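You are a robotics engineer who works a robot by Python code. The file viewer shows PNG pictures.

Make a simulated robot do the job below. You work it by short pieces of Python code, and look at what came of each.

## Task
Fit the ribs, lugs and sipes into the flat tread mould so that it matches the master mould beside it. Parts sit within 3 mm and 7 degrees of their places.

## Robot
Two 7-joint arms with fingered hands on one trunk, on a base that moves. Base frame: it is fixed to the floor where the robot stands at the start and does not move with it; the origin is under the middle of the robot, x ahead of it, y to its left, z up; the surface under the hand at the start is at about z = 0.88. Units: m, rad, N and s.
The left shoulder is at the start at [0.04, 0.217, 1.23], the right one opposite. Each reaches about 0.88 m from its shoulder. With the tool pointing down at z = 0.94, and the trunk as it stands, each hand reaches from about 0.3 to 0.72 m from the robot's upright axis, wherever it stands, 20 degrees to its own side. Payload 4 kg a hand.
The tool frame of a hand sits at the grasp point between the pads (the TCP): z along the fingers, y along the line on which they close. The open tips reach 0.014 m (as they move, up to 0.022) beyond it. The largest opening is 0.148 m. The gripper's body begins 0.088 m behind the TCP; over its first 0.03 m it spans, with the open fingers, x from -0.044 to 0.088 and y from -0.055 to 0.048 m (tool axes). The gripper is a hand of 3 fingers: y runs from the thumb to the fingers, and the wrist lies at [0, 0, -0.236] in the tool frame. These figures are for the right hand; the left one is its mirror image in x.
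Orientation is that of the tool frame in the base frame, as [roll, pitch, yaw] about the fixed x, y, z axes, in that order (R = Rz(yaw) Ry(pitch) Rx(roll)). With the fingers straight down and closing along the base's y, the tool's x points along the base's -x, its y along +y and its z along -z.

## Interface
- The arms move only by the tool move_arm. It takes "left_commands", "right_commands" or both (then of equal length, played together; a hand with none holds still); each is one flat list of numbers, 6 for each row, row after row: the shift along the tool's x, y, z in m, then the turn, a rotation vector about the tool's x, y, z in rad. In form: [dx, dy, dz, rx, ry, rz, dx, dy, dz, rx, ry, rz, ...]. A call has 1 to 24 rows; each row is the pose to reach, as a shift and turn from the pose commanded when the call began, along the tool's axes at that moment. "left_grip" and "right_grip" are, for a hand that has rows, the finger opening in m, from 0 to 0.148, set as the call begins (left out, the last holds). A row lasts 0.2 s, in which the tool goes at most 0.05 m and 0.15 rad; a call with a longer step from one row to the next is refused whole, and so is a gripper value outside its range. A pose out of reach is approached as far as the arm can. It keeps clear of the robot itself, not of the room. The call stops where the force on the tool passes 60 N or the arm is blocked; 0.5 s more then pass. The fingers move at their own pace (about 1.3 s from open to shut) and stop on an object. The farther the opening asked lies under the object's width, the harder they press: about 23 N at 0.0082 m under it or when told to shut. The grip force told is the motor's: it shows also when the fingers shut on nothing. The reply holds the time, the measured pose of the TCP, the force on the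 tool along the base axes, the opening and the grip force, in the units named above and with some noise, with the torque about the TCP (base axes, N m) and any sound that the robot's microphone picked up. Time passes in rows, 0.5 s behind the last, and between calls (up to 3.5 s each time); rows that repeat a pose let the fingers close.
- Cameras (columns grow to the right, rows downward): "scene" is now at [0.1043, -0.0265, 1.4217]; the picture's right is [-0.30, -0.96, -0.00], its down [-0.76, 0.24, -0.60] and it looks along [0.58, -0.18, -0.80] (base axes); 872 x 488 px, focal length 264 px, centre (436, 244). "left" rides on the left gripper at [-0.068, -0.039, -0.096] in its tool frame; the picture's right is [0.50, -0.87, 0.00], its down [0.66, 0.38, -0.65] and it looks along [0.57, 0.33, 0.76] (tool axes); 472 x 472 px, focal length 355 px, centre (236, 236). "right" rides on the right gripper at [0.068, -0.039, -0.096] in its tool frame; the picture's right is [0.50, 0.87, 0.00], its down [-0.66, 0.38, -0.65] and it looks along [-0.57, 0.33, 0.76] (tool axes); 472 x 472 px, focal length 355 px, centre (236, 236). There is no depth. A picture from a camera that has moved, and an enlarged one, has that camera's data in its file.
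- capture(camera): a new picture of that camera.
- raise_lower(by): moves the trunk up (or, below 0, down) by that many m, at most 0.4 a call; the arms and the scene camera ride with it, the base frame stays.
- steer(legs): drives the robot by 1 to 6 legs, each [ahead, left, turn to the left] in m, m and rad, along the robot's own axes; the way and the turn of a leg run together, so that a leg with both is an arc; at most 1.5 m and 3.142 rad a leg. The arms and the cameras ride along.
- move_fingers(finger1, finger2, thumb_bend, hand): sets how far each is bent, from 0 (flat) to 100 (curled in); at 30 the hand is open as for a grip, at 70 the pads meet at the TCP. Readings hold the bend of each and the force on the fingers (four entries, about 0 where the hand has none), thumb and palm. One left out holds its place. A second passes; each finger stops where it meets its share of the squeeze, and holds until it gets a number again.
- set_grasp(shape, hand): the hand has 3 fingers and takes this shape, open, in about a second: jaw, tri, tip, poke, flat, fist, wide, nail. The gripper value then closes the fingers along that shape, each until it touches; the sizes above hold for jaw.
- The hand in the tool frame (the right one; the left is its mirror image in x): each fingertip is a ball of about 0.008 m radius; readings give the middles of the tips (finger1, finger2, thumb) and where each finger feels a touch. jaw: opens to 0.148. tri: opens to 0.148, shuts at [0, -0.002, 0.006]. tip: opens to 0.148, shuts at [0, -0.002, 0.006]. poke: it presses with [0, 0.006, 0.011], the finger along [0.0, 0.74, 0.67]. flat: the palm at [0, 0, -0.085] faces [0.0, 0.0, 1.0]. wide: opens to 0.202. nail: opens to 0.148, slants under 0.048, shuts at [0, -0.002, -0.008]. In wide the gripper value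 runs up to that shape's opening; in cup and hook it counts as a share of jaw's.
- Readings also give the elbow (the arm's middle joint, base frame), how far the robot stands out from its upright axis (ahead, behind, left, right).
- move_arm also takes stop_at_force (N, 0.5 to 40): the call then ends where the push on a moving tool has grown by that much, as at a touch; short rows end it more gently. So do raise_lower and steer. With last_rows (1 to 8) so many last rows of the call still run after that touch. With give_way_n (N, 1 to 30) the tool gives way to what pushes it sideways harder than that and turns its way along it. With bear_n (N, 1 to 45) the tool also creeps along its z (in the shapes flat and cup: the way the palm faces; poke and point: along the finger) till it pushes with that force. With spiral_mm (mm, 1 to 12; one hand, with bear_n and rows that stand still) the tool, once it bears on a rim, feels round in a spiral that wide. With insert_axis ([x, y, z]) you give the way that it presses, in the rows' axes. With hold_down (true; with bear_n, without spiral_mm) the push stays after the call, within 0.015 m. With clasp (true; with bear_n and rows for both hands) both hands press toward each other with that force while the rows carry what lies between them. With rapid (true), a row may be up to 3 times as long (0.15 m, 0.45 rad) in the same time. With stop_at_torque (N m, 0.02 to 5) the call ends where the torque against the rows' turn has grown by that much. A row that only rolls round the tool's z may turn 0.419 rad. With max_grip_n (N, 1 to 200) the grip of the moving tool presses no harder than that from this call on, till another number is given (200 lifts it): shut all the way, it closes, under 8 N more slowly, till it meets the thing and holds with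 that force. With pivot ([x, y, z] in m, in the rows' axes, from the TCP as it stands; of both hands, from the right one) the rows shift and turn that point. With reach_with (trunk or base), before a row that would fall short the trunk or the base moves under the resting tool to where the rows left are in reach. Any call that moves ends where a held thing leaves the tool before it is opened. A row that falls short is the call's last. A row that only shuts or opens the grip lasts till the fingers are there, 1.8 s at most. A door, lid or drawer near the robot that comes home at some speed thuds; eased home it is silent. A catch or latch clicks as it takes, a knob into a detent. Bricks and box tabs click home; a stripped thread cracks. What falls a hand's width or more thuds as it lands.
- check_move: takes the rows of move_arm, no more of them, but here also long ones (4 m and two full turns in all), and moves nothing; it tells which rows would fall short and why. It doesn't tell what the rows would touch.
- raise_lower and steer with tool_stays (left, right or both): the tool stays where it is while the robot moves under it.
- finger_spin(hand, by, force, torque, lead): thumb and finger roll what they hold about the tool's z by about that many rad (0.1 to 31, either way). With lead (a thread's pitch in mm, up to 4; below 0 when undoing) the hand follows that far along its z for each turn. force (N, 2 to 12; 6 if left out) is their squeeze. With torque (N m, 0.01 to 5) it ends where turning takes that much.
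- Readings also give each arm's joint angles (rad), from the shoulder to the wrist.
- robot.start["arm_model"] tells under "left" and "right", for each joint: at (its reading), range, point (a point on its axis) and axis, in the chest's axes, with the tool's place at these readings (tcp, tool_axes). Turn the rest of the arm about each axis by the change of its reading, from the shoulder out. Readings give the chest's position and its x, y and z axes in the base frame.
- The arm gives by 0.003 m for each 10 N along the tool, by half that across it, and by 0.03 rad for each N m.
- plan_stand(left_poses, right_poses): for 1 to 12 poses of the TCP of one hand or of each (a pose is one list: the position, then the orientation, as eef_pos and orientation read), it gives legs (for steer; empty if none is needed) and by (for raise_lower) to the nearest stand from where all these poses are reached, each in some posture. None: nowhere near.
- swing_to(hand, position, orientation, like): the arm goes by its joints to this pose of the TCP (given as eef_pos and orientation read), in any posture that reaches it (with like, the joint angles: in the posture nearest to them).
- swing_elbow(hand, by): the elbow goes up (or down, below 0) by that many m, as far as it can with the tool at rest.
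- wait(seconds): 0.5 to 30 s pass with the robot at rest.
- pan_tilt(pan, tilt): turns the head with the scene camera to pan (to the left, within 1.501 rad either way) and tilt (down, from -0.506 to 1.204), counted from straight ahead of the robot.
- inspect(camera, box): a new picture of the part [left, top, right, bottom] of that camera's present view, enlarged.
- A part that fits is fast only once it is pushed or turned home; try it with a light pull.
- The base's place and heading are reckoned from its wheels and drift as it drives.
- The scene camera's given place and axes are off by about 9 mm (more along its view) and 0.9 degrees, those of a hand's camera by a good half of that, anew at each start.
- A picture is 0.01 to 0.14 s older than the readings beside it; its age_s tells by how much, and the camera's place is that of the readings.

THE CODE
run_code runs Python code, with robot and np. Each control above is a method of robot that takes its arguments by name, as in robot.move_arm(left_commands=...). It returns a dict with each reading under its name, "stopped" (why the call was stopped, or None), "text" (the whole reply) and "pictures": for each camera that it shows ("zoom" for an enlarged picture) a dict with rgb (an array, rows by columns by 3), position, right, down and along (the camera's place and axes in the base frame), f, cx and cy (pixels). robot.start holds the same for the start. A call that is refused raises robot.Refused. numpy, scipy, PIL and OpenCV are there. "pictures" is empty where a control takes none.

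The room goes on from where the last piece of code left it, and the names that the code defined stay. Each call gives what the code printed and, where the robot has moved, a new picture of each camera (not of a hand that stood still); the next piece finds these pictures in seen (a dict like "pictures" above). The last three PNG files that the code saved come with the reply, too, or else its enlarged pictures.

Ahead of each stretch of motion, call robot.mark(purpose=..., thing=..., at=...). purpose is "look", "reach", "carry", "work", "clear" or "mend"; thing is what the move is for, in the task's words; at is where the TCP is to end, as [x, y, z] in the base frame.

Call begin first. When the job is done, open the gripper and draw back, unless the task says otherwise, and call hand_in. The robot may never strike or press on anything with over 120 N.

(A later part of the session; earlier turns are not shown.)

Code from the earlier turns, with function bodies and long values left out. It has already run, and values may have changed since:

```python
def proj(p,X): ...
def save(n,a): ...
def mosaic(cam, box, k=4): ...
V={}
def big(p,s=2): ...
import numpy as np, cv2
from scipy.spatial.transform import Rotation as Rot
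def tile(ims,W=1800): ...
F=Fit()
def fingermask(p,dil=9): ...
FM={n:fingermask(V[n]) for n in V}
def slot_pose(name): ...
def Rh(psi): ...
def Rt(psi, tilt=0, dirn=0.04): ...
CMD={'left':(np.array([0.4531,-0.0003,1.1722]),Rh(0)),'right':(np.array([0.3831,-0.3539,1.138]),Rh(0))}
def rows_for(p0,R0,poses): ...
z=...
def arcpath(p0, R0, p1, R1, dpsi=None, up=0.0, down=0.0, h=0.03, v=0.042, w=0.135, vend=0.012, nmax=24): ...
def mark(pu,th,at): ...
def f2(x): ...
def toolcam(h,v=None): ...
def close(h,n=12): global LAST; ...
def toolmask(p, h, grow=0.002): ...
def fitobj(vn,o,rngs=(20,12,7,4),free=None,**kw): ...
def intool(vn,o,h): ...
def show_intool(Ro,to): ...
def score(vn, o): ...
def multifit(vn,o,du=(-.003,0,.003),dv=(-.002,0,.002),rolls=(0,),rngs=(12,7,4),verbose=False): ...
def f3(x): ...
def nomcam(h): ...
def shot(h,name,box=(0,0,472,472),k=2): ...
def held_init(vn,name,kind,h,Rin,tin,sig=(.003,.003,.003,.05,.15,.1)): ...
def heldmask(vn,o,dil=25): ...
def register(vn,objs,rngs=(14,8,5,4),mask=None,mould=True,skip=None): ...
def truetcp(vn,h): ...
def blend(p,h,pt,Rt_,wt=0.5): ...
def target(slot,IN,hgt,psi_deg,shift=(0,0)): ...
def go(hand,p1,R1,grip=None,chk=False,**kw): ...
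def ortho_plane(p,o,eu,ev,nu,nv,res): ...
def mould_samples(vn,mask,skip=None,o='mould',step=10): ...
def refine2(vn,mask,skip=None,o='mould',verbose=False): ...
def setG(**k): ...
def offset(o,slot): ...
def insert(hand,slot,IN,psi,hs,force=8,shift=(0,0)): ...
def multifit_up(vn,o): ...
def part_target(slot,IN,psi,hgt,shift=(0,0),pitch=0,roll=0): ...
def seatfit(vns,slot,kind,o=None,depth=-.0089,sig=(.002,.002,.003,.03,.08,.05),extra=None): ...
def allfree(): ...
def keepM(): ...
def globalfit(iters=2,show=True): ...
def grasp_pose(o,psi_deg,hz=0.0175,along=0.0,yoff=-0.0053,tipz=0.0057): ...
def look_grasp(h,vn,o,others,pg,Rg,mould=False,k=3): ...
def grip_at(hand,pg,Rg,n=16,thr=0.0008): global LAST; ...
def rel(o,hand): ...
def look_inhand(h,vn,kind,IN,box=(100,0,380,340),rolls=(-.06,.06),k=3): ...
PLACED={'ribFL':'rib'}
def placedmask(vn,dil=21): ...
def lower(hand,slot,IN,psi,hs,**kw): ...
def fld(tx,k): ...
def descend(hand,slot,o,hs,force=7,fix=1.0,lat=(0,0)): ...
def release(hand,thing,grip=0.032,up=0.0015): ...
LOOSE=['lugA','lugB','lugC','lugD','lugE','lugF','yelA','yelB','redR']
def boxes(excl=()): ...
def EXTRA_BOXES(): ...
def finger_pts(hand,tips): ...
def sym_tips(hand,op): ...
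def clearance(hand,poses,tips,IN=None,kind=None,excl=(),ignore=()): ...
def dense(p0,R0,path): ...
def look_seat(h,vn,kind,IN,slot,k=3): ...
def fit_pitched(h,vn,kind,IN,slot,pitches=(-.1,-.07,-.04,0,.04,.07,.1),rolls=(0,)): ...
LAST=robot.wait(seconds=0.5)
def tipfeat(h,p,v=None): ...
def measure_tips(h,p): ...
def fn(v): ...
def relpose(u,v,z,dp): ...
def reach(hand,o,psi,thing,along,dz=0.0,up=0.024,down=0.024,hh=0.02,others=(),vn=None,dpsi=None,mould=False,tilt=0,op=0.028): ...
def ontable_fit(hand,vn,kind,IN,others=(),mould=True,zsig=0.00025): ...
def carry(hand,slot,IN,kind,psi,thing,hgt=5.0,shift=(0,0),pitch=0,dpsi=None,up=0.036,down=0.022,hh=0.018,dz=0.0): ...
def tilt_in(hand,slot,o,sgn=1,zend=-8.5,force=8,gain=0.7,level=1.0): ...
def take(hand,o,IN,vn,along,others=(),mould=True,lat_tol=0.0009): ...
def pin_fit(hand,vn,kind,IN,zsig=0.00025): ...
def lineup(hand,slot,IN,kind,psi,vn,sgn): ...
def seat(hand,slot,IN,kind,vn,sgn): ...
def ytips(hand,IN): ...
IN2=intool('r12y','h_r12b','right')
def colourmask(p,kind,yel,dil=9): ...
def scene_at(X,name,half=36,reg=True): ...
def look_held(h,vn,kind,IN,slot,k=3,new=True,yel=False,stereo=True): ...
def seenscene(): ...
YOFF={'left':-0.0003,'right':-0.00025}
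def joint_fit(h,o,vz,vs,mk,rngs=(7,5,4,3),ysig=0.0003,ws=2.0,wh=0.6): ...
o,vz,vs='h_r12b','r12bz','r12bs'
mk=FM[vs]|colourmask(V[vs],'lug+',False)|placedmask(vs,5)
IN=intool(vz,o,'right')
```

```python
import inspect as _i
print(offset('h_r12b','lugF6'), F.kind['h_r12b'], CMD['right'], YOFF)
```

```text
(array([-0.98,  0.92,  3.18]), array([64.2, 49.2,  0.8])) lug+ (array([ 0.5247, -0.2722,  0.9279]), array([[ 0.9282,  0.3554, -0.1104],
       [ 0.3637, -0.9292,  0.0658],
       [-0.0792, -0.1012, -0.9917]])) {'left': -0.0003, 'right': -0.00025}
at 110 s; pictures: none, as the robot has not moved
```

```python
def look_held(h,vn,kind,IN,slot,k=3,new=True,yel=False,stereo=True):
    o='h_'+vn
    if new: shot(h,vn,k=k)
    held_init(vn,o,kind,h,*IN)
    register(vn,[],rngs=(16,12,8),mask=FM[vn]|heldmask(vn,o,35)|placedmask(vn,35)); held_init(vn,o,kind,h,*IN)
    r1=register(vn,[],rngs=(8,6,4),mask=FM[vn]|heldmask(vn,o,30)|placedmask(vn)); vz=vn+'z'
    held_init(vn,o,kind,h,*IN); b=np.array(F.bbox(vn,o,30))/k; cx,cy=int(b[0]+b[2])//2,int(b[1]+b[3])//2
    shot(h,vz,box=(cx-74,cy-74,cx+74,cy+74),k=6); FM[vz]=toolmask(V[vz],h,-0.0008)|fingermask(V[vz],13)
    held_init(vz,o,kind,h,*IN,sig=(.001,.001,.0004,.05,.08,.025)); s0=score(vz,o); e0=offset(o,slot)
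    r3=multifit(vz,o,du=(-.001,0,.001),dv=(-.0008,0,.0008),rolls=(-.04,0,.04),rngs=(16,9,5)); e1=offset(o,slot)
    print('   as before in hand',*e0); print('   hand only',*e1)
    vs=None; mk=None
    if stereo:
        vs=vn+'s'; scene_at(slot_pose(slot)[0],vs); mk=FM[vs]|colourmask(V[vs],kind,yel)|placedmask(vs,5)
    joint_fit(h,o,vz,vs,mk)
    if stereo: print('   scene pts',F.stat(vs,o),'scene reg',F.stat(vs,'mould'))
    IN2=intool(vz,o,h); print('reg',F.stat(vn,'mould'),r1[1],'part',round(s0,2),r3,'y',ytips(h,IN2)); show_intool(*IN2); print('   part in slot frame mm, mrad',*offset(o,slot))
    tt=truetcp(vn,h); print('   true - cmd mm',np.round((tt[0]-CMD[h][0])*1000,2),'mrad',np.round(Rot.from_matrix(tt[1]@CMD[h][1].T).as_rotvec()*1000,1))
    CMD[h]=tt; save('a.png',tile([F.draw(vz,[o,'mould'],sc=0.8)]+([F.draw(vs,[o,'mould'])] if stereo else []))); return IN2
mark('carry','blue lug',part_target('lugF6',IN,202,-9)[0])
lower('right','lugF6',IN,202,[(3.0,(-0.9,0),0.06)])
IN=look_held('right','r13b','lug+',IN,'lugF6')
```

```text
t 110.2 right p [ 0.5259 -0.2719  0.9284] psi -158.90 z-axis [-0.0978  0.0065] F [-0.7, -0.4, -0.4] T [0.01, -0.01, -0.01] w 0.0115 g 16.1 stop None
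   >> right joints allow a turn about the tool's z of: [4.538, -1.92]
   err mm [ 1.03 -0.19  0.31] mrad [4.2 1.2 2.5] rows 1
   as before in hand [-0.36  0.33  2.25] [ 3.6 60.5  1.4]
   hand only [0.19 1.58 2.81] [ 43.   59.7 -14.9]
   scene pts (32, 0.59, 0.56) scene reg (60, 0.65, 0.67)
reg (55, 0.84, 0.94) [-0.45  0.75 -1.59 -0.08  1.39 -1.43] part 0.53 (0.596, (79, np.float64(0.8))) y (np.float64(-4.81), np.float64(-4.62))
   in tool: bottom centre mm [ 0.19 -3.74 21.54] turn mrad (x,y,z) [-59.5  26.3  -3. ]
   part in slot frame mm, mrad [-0.56 -0.1   2.39] [-18.1  63.8  -8. ]
   true - cmd mm [ 0.42  0.44 -0.77] mrad [3.2 1.9 1.3]
at 110 s; pictures: scene, right, a.png
```

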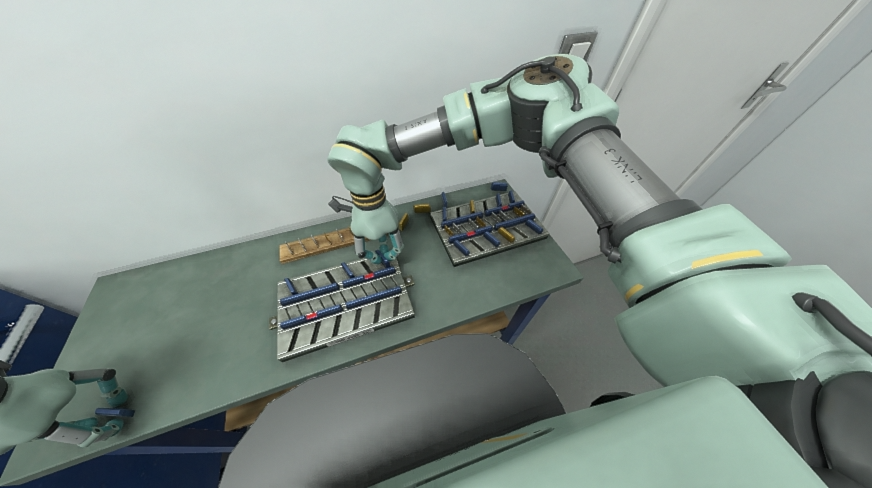

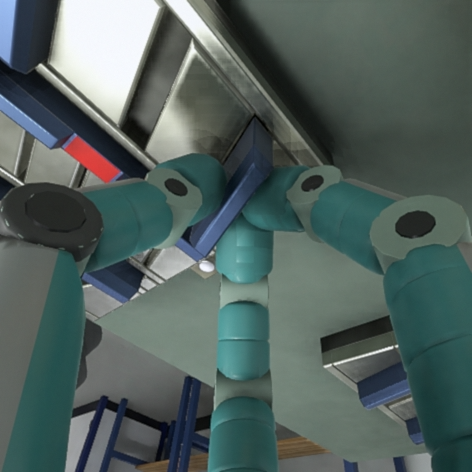

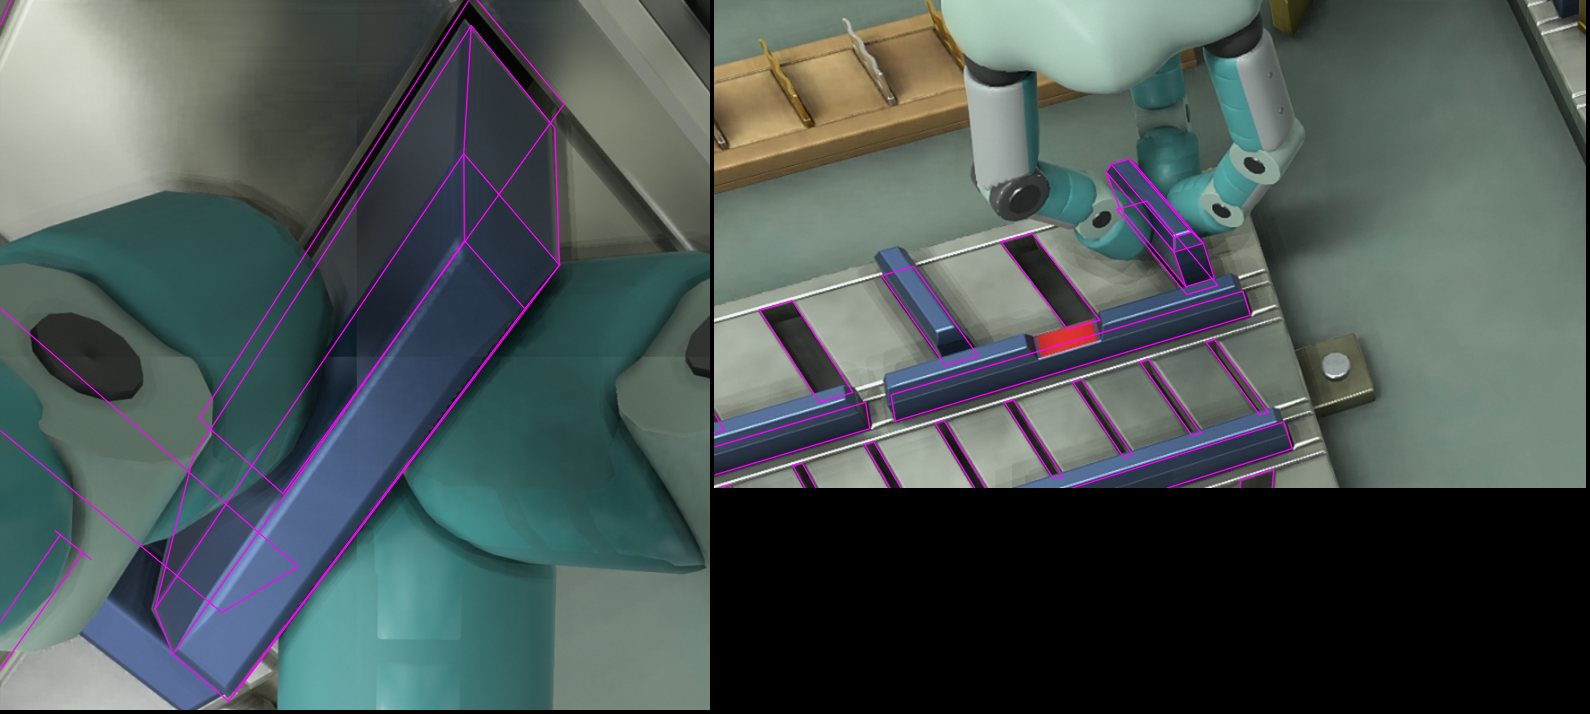

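```python
tt=seat('right','lugF6',IN,'lug+','r13',1)
```

```text
t 112.3 right p [ 0.5247 -0.2725  0.9186] psi -158.75 z-axis [-0.0399  0.028 ] F [0.3, -1.2, 0.2] T [-0.02, -0.01, 0.0] w 0.0115 g 15.8 stop None
   >> right joints allow a turn about the tool's z of: [4.538, -1.92]
   err mm [ 0.1  -1.05  2.1 ] mrad [-1.2  0.4  1.3] rows 9
   if unmoved in hand [-0.91 -0.43 -7.16] [-17.9   1.1  -6.8]
   fitted (37, np.float64(0.97)) [-1.14 -0.24 -6.91] [-26.5  16.2   3.7]
   true - cmd mm [-0.75 -0.76  1.35] mrad [-0.5  1.   1.7]
at 112 s; pictures: scene, right, a.png
```

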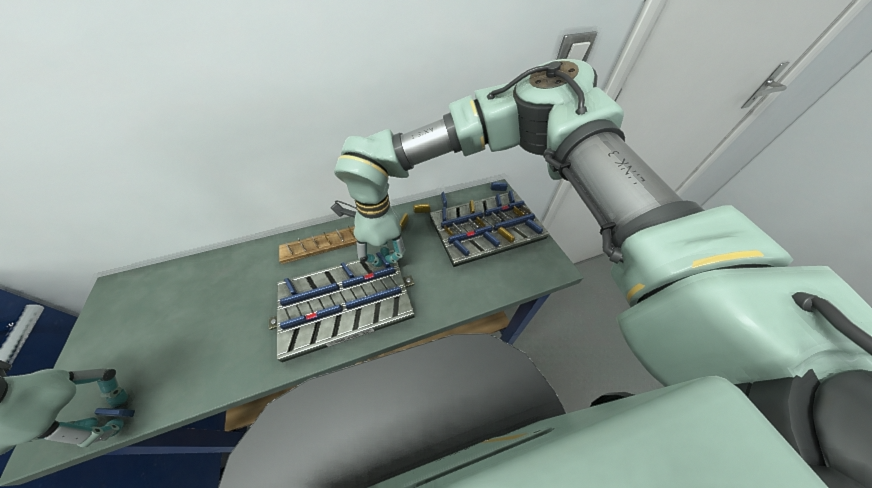

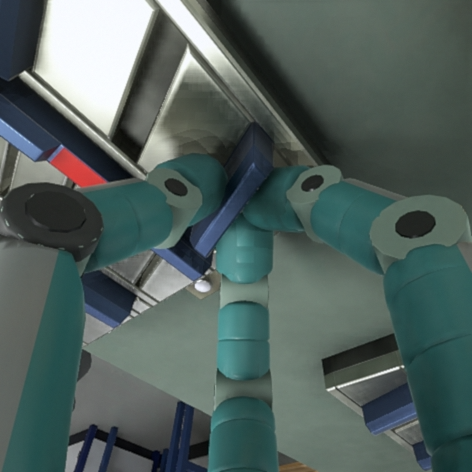

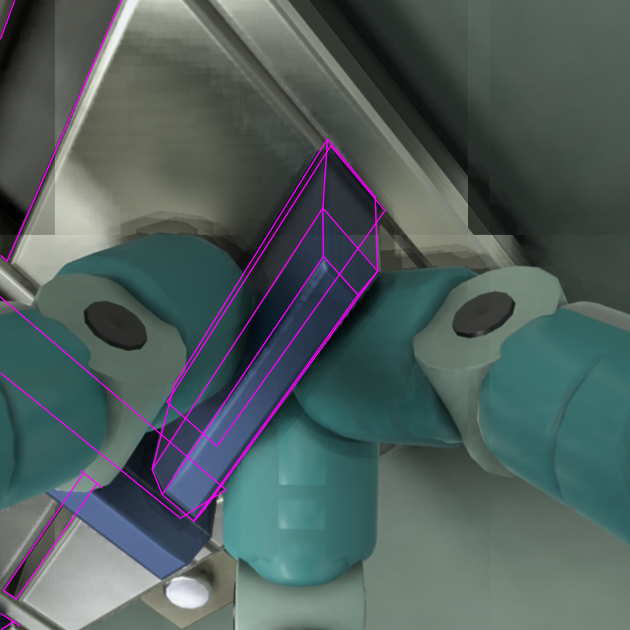

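```python
CMD['right']=tt
release('right','blue lug',grip=0.028,up=0.0005)
PLACED['lugF6']='lug+'
shot('right','r13d',k=3); register('r13d',[],rngs=(12,8,5,4),mask=FM['r13d']|placedmask('r13d'))
print(seatfit(['r13d'],'lugF6','lug+')); CMD['right']=truetcp('r13d','right')
for o in LOOSE: print(o,F.kind[o],np.round(F.v['o.'+o],4),np.round(F.sd['o.'+o]*1000,2))
save('a.png',F.draw('r13d',['in_lugF6','mould'],[400,200,1100,900],0.9))
z=robot.inspect(camera='scene',box=[390,160,560,255])['pictures']['zoom']; save('b.png',z['rgb'])
```

```text
t 113.7 right p [ 0.5247 -0.2726  0.9188] psi -158.75 z-axis [-0.0404  0.0267] F [-1.0, 0.5, -1.0] T [0.02, -0.04, 0.01] w 0.0276 g 0.1 stop None
   >> right joints allow a turn about the tool's z of: [4.538, -1.92]
   tips [[0.018, 0.0102, 0.006], [-0.0186, 0.0103, 0.0057], [0.0, -0.0222, 0.0054]]
(np.float64(0.51), array([-0.6 ,  0.59, -9.6 ]), array([13.6, -3. ,  4.9]), array([0.8 , 0.82, 1.  ]))
Traceback (most recent call last):
  File "code93", line 6, in <module>
    for o in LOOSE: print(o,F.kind[o],np.round(F.v['o.'+o],4),np.round(F.sd['o.'+o]*1000,2))
                                                                       ~~~~^^^^^^^^
KeyError: 'o.lugC'
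at 114 s; pictures: scene, right, 1085_zoom.png, 1086_zoom.png, 1087_zoom.png
```

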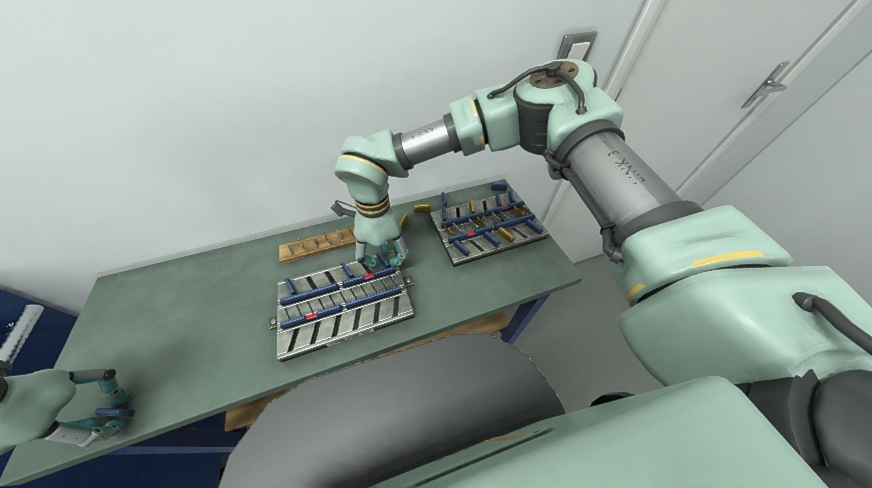

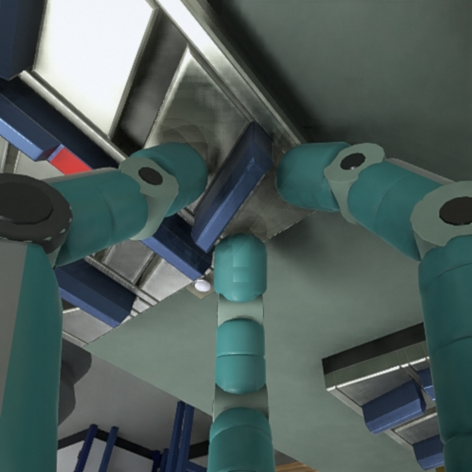

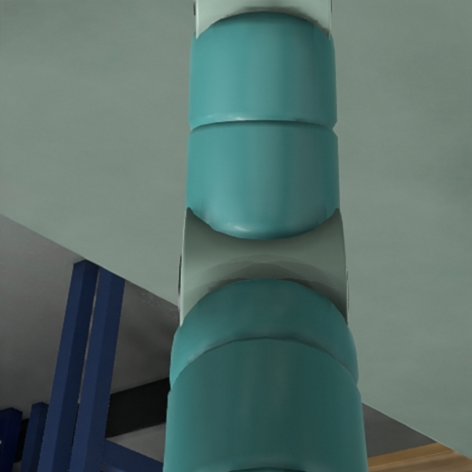

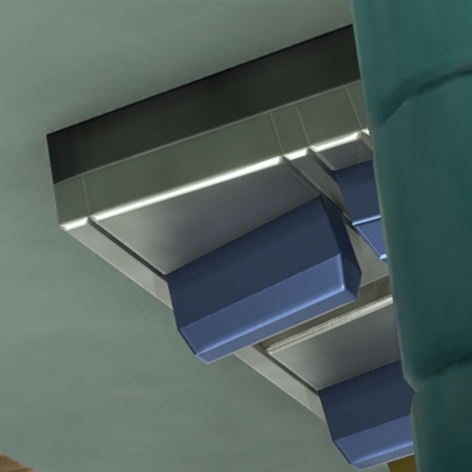

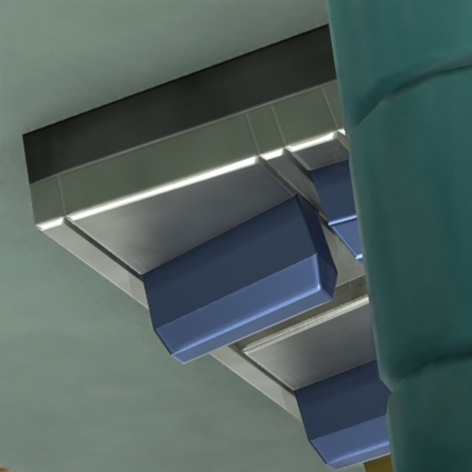

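```python
for o in LOOSE: print(o,F.kind[o],np.round(F.v['o.'+o],4))
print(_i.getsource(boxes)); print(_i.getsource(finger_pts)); 
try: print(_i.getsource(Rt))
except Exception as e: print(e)
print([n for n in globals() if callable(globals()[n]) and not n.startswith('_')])
print(list(V.keys()))
a=dict(robot.inspect(camera='scene',box=[390,160,560,255])['pictures']['zoom'],cam='scene'); V['s10']=a
F.add_view('s10',a,pid='scene@%.1f'%LAST['t']); FM['s10']=fingermask(a,25)
save('b.png',F.draw('s10',[o for o in LOOSE if o!='lugC'],sc=1.6))
```

```text
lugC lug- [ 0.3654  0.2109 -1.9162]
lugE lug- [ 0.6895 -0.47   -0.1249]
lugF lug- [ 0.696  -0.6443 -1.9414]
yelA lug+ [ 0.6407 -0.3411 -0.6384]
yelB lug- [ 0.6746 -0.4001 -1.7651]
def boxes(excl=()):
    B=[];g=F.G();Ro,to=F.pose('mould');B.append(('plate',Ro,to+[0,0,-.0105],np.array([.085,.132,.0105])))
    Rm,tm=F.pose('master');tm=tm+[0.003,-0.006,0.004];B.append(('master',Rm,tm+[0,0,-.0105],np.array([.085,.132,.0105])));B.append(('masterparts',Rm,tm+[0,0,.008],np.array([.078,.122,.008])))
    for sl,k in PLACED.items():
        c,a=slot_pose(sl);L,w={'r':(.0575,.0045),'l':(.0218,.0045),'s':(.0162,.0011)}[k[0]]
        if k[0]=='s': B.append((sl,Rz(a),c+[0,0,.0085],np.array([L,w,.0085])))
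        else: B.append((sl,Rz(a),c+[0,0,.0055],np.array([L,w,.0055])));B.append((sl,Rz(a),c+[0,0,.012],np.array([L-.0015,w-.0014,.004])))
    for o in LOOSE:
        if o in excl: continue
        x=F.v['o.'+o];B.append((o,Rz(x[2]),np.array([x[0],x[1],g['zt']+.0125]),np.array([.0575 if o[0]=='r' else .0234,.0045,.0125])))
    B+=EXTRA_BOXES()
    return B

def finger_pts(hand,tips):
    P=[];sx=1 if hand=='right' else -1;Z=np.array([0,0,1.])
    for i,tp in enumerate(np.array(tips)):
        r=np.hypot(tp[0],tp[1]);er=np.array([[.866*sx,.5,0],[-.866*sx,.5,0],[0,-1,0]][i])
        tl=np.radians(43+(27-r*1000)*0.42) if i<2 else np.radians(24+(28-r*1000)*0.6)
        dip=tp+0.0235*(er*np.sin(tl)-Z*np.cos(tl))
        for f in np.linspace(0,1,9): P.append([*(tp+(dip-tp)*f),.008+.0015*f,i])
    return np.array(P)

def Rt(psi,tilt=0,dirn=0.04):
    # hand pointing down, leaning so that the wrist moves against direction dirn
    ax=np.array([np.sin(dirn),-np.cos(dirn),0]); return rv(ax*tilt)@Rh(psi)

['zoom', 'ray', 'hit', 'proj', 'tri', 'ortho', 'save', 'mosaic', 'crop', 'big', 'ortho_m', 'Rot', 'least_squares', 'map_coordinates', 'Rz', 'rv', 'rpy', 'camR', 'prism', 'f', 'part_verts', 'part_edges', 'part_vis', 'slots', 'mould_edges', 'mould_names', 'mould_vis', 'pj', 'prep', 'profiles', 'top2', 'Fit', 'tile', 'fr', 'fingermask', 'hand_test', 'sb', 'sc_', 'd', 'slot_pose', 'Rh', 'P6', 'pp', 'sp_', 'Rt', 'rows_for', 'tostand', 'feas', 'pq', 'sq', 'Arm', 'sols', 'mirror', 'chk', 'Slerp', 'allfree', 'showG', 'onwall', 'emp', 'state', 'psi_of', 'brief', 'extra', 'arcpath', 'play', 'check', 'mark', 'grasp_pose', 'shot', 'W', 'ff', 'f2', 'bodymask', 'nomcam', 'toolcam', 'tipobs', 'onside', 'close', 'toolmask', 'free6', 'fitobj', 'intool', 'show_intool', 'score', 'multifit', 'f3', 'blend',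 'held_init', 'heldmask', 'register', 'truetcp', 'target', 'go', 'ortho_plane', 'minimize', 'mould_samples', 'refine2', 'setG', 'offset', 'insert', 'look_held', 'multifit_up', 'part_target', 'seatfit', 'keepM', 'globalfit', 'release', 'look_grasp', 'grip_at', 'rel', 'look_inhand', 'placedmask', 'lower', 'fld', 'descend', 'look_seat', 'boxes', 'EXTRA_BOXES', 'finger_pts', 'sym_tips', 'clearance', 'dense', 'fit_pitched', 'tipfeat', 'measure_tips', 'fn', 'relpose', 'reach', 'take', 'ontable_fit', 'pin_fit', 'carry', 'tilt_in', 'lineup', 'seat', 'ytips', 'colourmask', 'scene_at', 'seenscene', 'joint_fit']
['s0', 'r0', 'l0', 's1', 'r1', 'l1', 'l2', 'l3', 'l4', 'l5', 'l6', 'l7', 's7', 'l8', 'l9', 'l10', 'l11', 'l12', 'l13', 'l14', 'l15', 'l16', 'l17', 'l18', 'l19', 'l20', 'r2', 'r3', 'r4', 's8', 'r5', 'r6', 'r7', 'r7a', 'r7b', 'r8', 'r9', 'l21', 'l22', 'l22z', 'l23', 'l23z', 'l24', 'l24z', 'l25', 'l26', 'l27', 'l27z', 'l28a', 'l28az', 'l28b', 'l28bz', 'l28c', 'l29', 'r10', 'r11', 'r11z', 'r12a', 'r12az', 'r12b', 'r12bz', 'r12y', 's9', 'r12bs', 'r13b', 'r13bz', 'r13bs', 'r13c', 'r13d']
at 114 s; pictures: b.png
```

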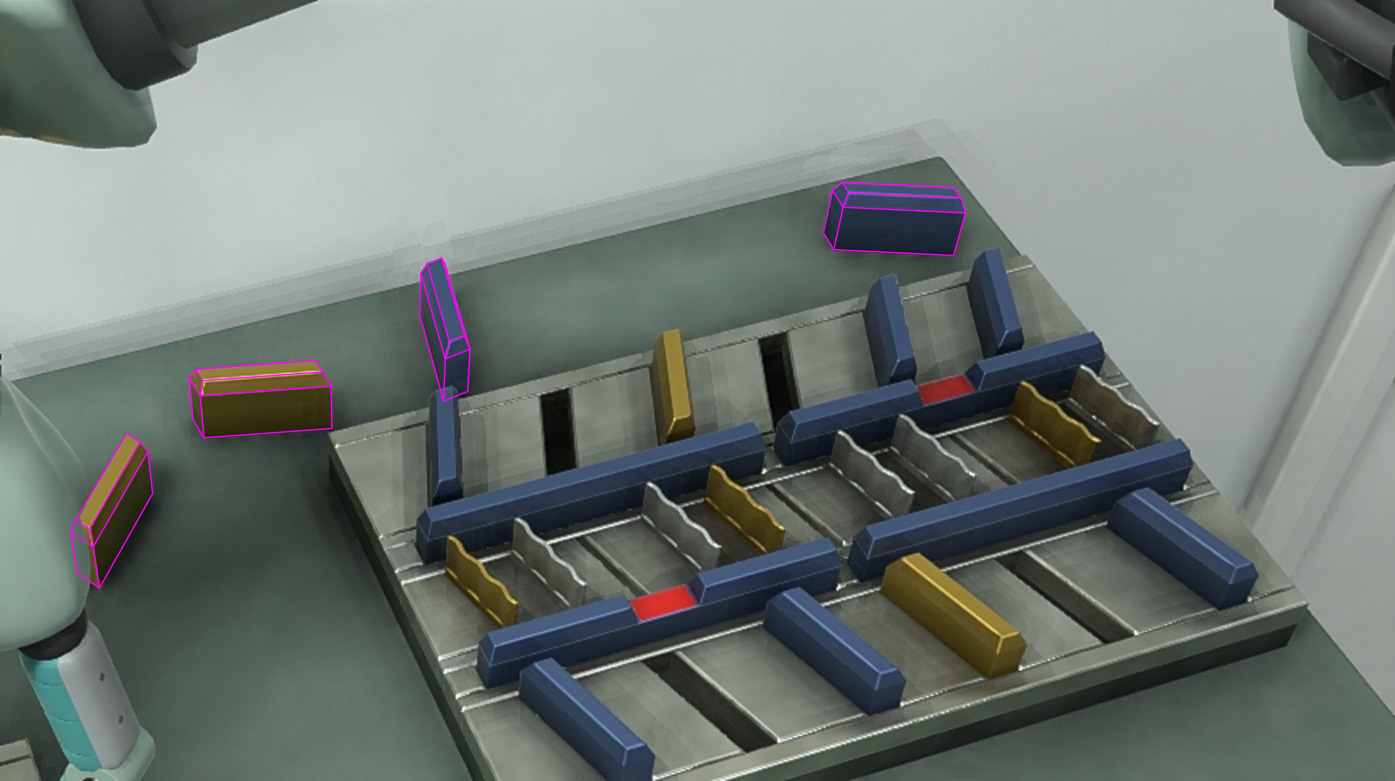

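```python
NW=np.array([np.cos(.045),np.sin(.045),0]); WALL=0.718
def wallclear(hand,poses):
    sx=1 if hand=='right' else -1; best=(1,)
    S=[('cam',[.074*sx,-.043,-.105],.026),('body',[0,0,-.09],.052),('body2',[0,0,-.14],.052),('thumb',[0,-.045,-.055],.013),('f1',[.039,.0225,-.045],.013),('f2',[-.039,.0225,-.045],.013),('wrist',[0,0,-.236],.06)]
    for n,(p,R) in enumerate(poses):
        for nm,x,r in S:
            d_=WALL-(p+R@np.array(x))@NW-r
            if d_<best[0]: best=(d_,nm,n)
    return round(best[0]*1000,1),best[1],best[2],len(poses)
def gpose(o,psi,along,tilt=0,hz=0.018):
    pg,Rg=grasp_pose(o,psi,hz=hz,along=along,yoff=-0.0056)
    if tilt:
        piv=pg+Rg@[0,-0.0056,0.0057]; Q=Rt(0,np.radians(tilt),0.045)@Rh(0).T; pg=piv+Q@(pg-piv); Rg=Q@Rg
    return pg,Rg
def plan_to(hand,p1,R1,op=0.028,tips=None,IN=None,kind=None,**kw):
    path=arcpath(*CMD[hand],p1,R1,**kw); D=dense(*CMD[hand],path)
    print('rows',len(path),'clear',clearance(hand,D,sym_tips(hand,op) if tips is None else tips,IN,kind,ignore=('plate',) if IN is None else ()),'wall',wallclear(hand,D))
    print('   z',[round(p[2],3) for p,R in path]); 
    if len(path)<=24: print('  ',robot.check_move(**{hand+'_commands':rows_for(*CMD[hand],path)})['text'].split('\n')[0])
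    return path
for tl in (0,3,5):
    pg,Rg=gpose('lugF',68,0.002,tl); print(tl,pg,Rg[:,2],wallclear('right',[(pg,Rg)]),clearance('right',[(pg,Rg)],sym_tips('right',0.028)))
pg,Rg=gpose('lugF',68,0.002,5)
path=plan_to('right',pg+[0,0,.022],Rg,up=0.024,down=0.012,h=0.02)
print(F.v['o.master'],EXTRA_BOXES())
```

```text
0 [ 0.6915 -0.6404  0.9062] [ 0.  0. -1.] (np.float64(-4.0), 'wrist', 0, 1) [(('fingers', 'master'), -0.7, 0), (('fingers', 'masterparts'), 0.2, 0), (('fingers', 'lugF'), 3.9, 0), (('fingers', 'lugE'), 118.0, 0)]
3 [ 0.6913 -0.6404  0.9059] [ 0.0523  0.0024 -0.9986] (np.float64(5.0), 'thumb', 0, 1) [(('fingers', 'master'), -2.3, 0), (('fingers', 'masterparts'), -0.7, 0), (('fingers', 'lugF'), 3.9, 0), (('fingers', 'lugE'), 118.1, 0)]
5 [ 0.6911 -0.6404  0.9057] [ 0.0871  0.0039 -0.9962] (np.float64(7.2), 'thumb', 0, 1) [(('fingers', 'master'), -3.5, 0), (('fingers', 'masterparts'), -1.2, 0), (('fingers', 'lugF'), 3.9, 0), (('fingers', 'lugE'), 118.2, 0)]
rows 20 clear [(('fingers', 'lugF6'), 3.4, 0), (('fingers', 'ribFR'), 4.5, 0), (('fingers', 'masterparts'), 5.6, 79), (('fingers', 'lugF'), 9.7, 79)] wall (np.float64(7.2), 'thumb', 74, 80)
   z [np.float64(0.935), np.float64(0.945), np.float64(0.948), np.float64(0.951), np.float64(0.953), np.float64(0.954), np.float64(0.955), np.float64(0.956), np.float64(0.956), np.float64(0.956), np.float64(0.956), np.float64(0.955), np.float64(0.955), np.float64(0.953), np.float64(0.952), np.float64(0.95), np.float64(0.947), np.float64(0.944), np.float64(0.938), np.float64(0.928)]
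   every row is in reach
[ 0.5656 -0.5487  0.903   3.1873  0.      0.    ] [('rack', array([[ 0.999, -0.044,  0.   ],
       [ 0.044,  0.999,  0.   ],
       [ 0.   ,  0.   ,  1.   ]]), array([ 0.637, -0.166,  0.897]), array([0.027, 0.132, 0.015]))]
at 114 s; pictures: scene
```

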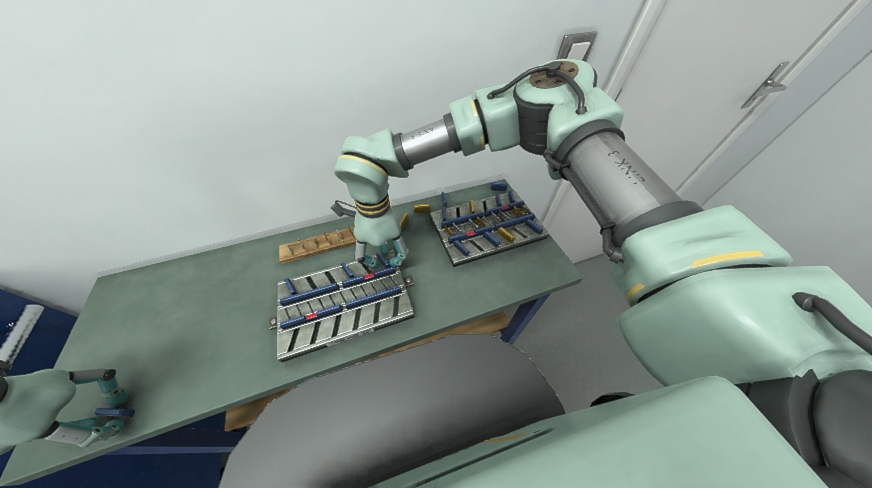

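```python
Rc,tc=toolcam('right')
def toolray(u,v): d_=Rc@np.array([(u-236)/355,(v-236)/355,1]); return d_/np.linalg.norm(d_)
def onplane(u,v,n,w): d_=toolray(u,v); n=np.array(n); s=(w-tc@n)/(d_@n); return tc+s*d_
for w in (0.009,0.011,0.013):
    print('w',w)
    for nm,uv,n in [('thumb PIP',(35,202),[1,0,0]),('thumb DIP',(150,175),[1,0,0]),('f1 PIP',(462,204),[.5,-.866,0]),('f1 DIP',(352,161),[.5,-.866,0]),('closed thumb PIP',(50,208),[1,0,0]),('closed f1 PIP',(416,224),[.5,-.866,0])]:
        X=onplane(*uv,n,w); er=np.array([0,-1,0]) if 'thumb' in nm else np.array([.866,.5,0]); print('  ',nm,'r',round(X@er*1000,1),'z',round(X[2]*1000,1))
p=seenscene(); uv=proj(p,CMD['right'][0]+[0,0,.12]); print(uv)
z=robot.inspect(camera='scene',box=[270,125,500,285])['pictures']['zoom']; save('b.png',big(z['rgb'],2) if False else cv2.resize(z['rgb'],None,fx=1.6,fy=1.6))
```

```text
w 0.009
   thumb PIP r 50.9 z -39.8
   thumb DIP r 33.1 z -15.0
   f1 PIP r 51.4 z -39.8
   f1 DIP r 37.6 z -11.0
   closed thumb PIP r 48.2 z -39.8
   closed f1 PIP r 42.8 z -40.5
w 0.011
   thumb PIP r 50.4 z -41.9
   thumb DIP r 33.3 z -18.1
   f1 PIP r 50.7 z -41.8
   f1 DIP r 37.5 z -14.1
   closed thumb PIP r 47.8 z -41.9
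   closed f1 PIP r 42.5 z -42.5
w 0.013
   thumb PIP r 49.9 z -44.0
   thumb DIP r 33.4 z -21.1
   f1 PIP r 50.1 z -43.8
   f1 DIP r 37.3 z -17.1
   closed thumb PIP r 47.4 z -44.0
   closed f1 PIP r 42.1 z -44.4
[373.185 222.387]
at 114 s; pictures: b.png
```

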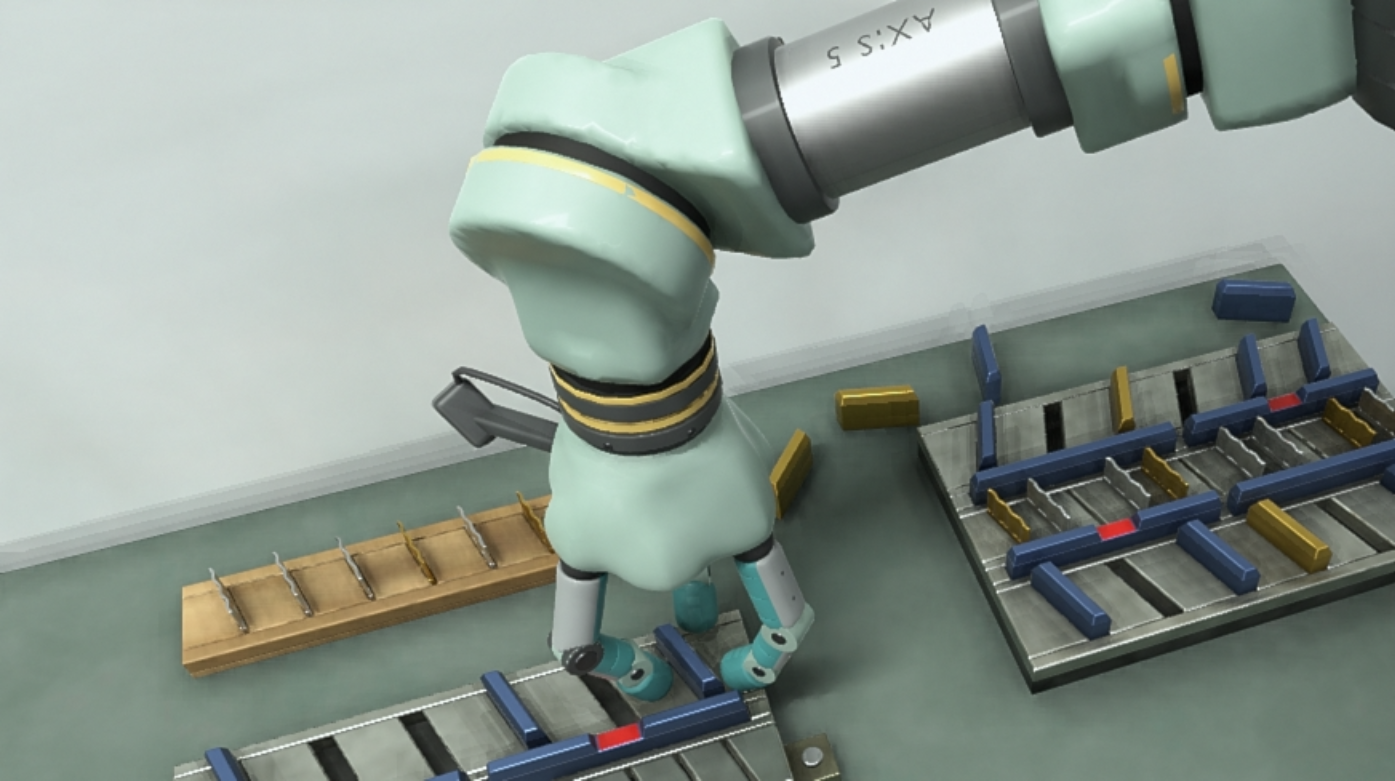

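```python
def wallclear(hand,poses,rp=.051):
    sx=1 if hand=='right' else -1; best=(1,)
    S=[('cam',[.074*sx,-.043,-.105],.026),('body',[0,0,-.09],.05),('body2',[0,0,-.14],.05),('thumb',[0,-rp,-.042],.0125),('f1',[.866*rp,.5*rp,-.042],.0125),('f2',[-.866*rp,.5*rp,-.042],.0125),('wrist',[0,0,-.236],.06)]
    for n,(p,R) in enumerate(poses):
        for nm,x,r in S:
            d_=WALL-(p+R@np.array(x))@NW-r
            if d_<best[0]: best=(d_,nm,n)
    return round(best[0]*1000,1),best[1],best[2],len(poses)
pg,Rg=gpose('lugF',68,0.002,6,hz=0.019); print(wallclear('right',[(pg,Rg)]))
ph=pg-0.007*NW+[0,0,.027]; kw=dict(up=0.024,down=0.010,h=0.022)
path=plan_to('right',ph,Rg,**kw)
D=dense(*CMD['right'],path); cl_=clearance('right',D,sym_tips('right',.028),ignore=('plate',))
assert min(c[1] for c in cl_)>3 and wallclear('right',D)[0]>6
mark('reach','blue lug',pg); go('right',ph,Rg,**kw)
shot('right','r14',k=3); save('a.png',F.draw('r14',['lugF','master','lugE'],sc=0.9))
```

```text
(np.float64(2.0), 'thumb', 0, 1)
rows 20 clear [(('fingers', 'lugF6'), 3.4, 0), (('fingers', 'ribFR'), 4.5, 0), (('fingers', 'masterparts'), 4.9, 79), (('fingers', 'master'), 13.2, 79)] wall (np.float64(8.9), 'thumb', 74, 80)
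   z [np.float64(0.935), np.float64(0.946), np.float64(0.949), np.float64(0.952), np.float64(0.955), np.float64(0.956), np.float64(0.958), np.float64(0.959), np.float64(0.959), np.float64(0.96), np.float64(0.96), np.float64(0.959), np.float64(0.959), np.float64(0.958), np.float64(0.956), np.float64(0.954), np.float64(0.952), np.float64(0.948), np.float64(0.944), np.float64(0.934)]
   every row is in reach
t 118.2 right p [ 0.6846 -0.6436  0.9358] psi 68.53 z-axis [0.1074 0.0074] F [0.8, -0.6, 0.2] T [0.0, 0.02, -0.02] w 0.0276 g 0.1 stop None
   >> right joints allow a turn about the tool's z of: [3.142, -3.142]
   err mm [ 0.62 -2.84  2.22] mrad [ 2.9 -3.  -1.7] rows 20
at 118 s; pictures: scene, right, a.png
```

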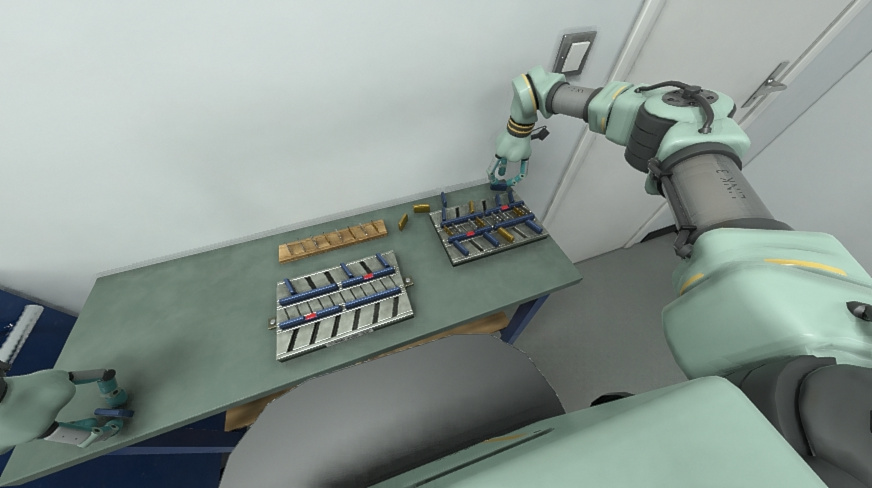

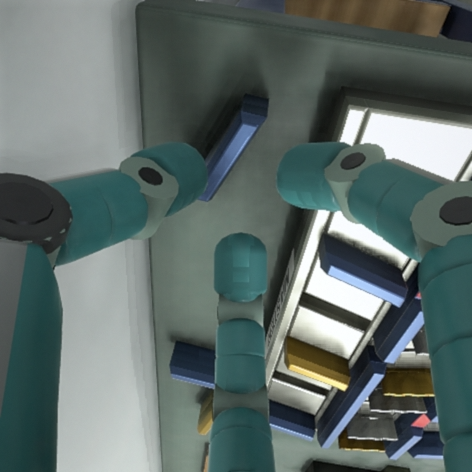

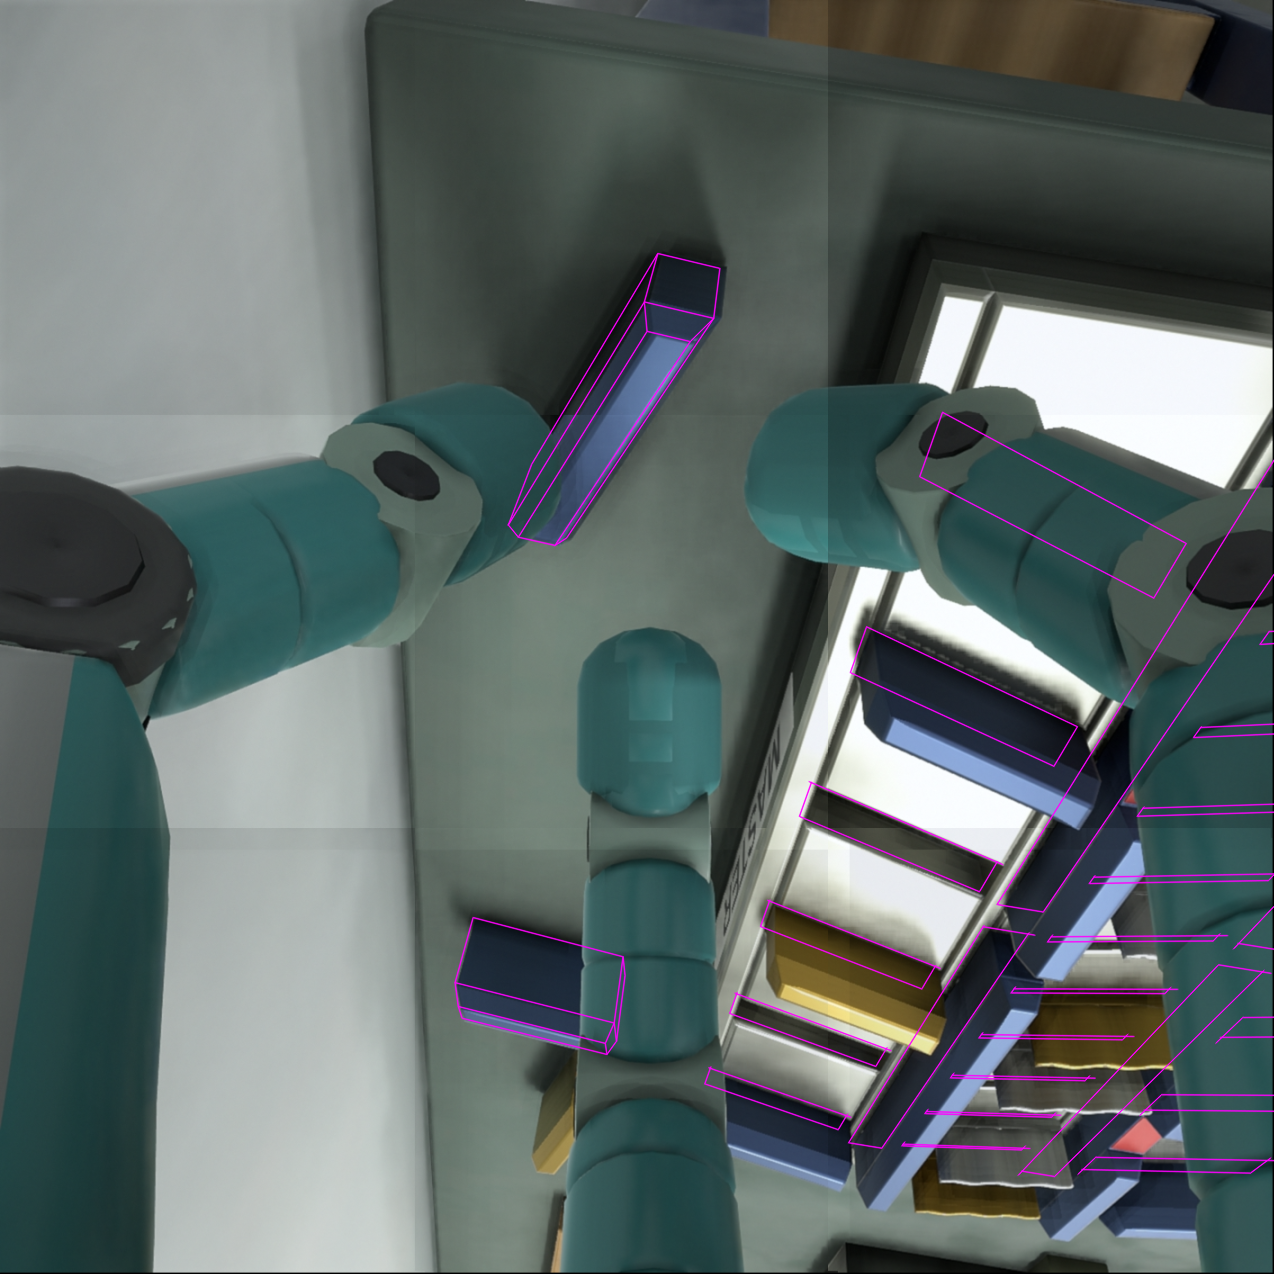

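```python
pid='scene@%.1f'%LAST['t']
s=mosaic('scene',[268,210,428,365],6) ; print(s['rgb'].shape)
V['s11']=s; F.add_view('s11',s,pid=pid); FM['s11']=fingermask(s,15)
print(register('s11',[],rngs=(16,10,6,4),mask=FM['s11']|placedmask('s11',13)))
save('b.png',F.draw('s11',['mould'],sc=1.5))
x0=F.v['o.lugF'].copy()
r=register('r14',['lugF','lugE'],rngs=(14,8,5,4),mould=False); print(r)
R_,t_=F.cam(V['r14']); p=V['r14']
def hitz(vn,u,v,z):
    p=V[vn];R_,t_=F.cam(p); d_=R_@np.array([(u-p['cx'])/p['f'],(v-p['cy'])/p['f'],1]); return t_+d_*(z-t_[2])/d_[2]
for nm,uv,z in [('table edge',(370,60),.8825),('table edge',(386,380),.8825),('table edge',(412,800),.8825),('table edge',(438,1260),.8825),('master foot corner',(924,235),.8825),('master top corner',(944,283),.9036),('master top edge',(905,380),.9036),('master top edge',(845,575),.9036),('master top edge',(725,975),.9036)]:
    X=hitz('r14',uv[0]/.9,uv[1]/.9,z); print(nm,X,round(X@NW,4))
print('lugF',np.r_[F.v['o.lugF'][:2],0]@NW,'master',np.r_[F.v['o.master'][:2],0]@NW, truetcp('r14','right')[0],CMD['right'][0])
```

```text
(930, 960, 3)
(np.float64(0.44), array([ 0.39,  0.51, -0.3 ,  0.2 ,  0.53, -1.32]), array([1.04, 1.12, 0.84, 1.92, 1.97, 1.19]))
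(np.float64(0.64), array([ 0.87,  0.64, -0.73, -0.02, -0.08,  0.73]), array([0.13, 0.19, 0.54, 2.47, 2.8 , 1.01]))
table edge [ 0.7375 -0.6822  0.8825] 0.706
table edge [ 0.7357 -0.6346  0.8825] 0.7064
table edge [ 0.7303 -0.5239  0.8825] 0.706
table edge [ 0.715  -0.1865  0.8825] 0.7059
master foot corner [ 0.6563 -0.6746  0.8825] 0.6253
master top corner [ 0.6565 -0.6751  0.9036] 0.6255
master top edge [ 0.6569 -0.6616  0.9036] 0.6265
master top edge [ 0.655  -0.6281  0.9036] 0.6261
master top edge [ 0.6475 -0.5077  0.9036] 0.624
lugF 0.6663515858670132 master 0.5403755882000774 [ 0.6857 -0.6432  0.9355] [ 0.684  -0.6408  0.9336]
at 118 s; pictures: b.png
```

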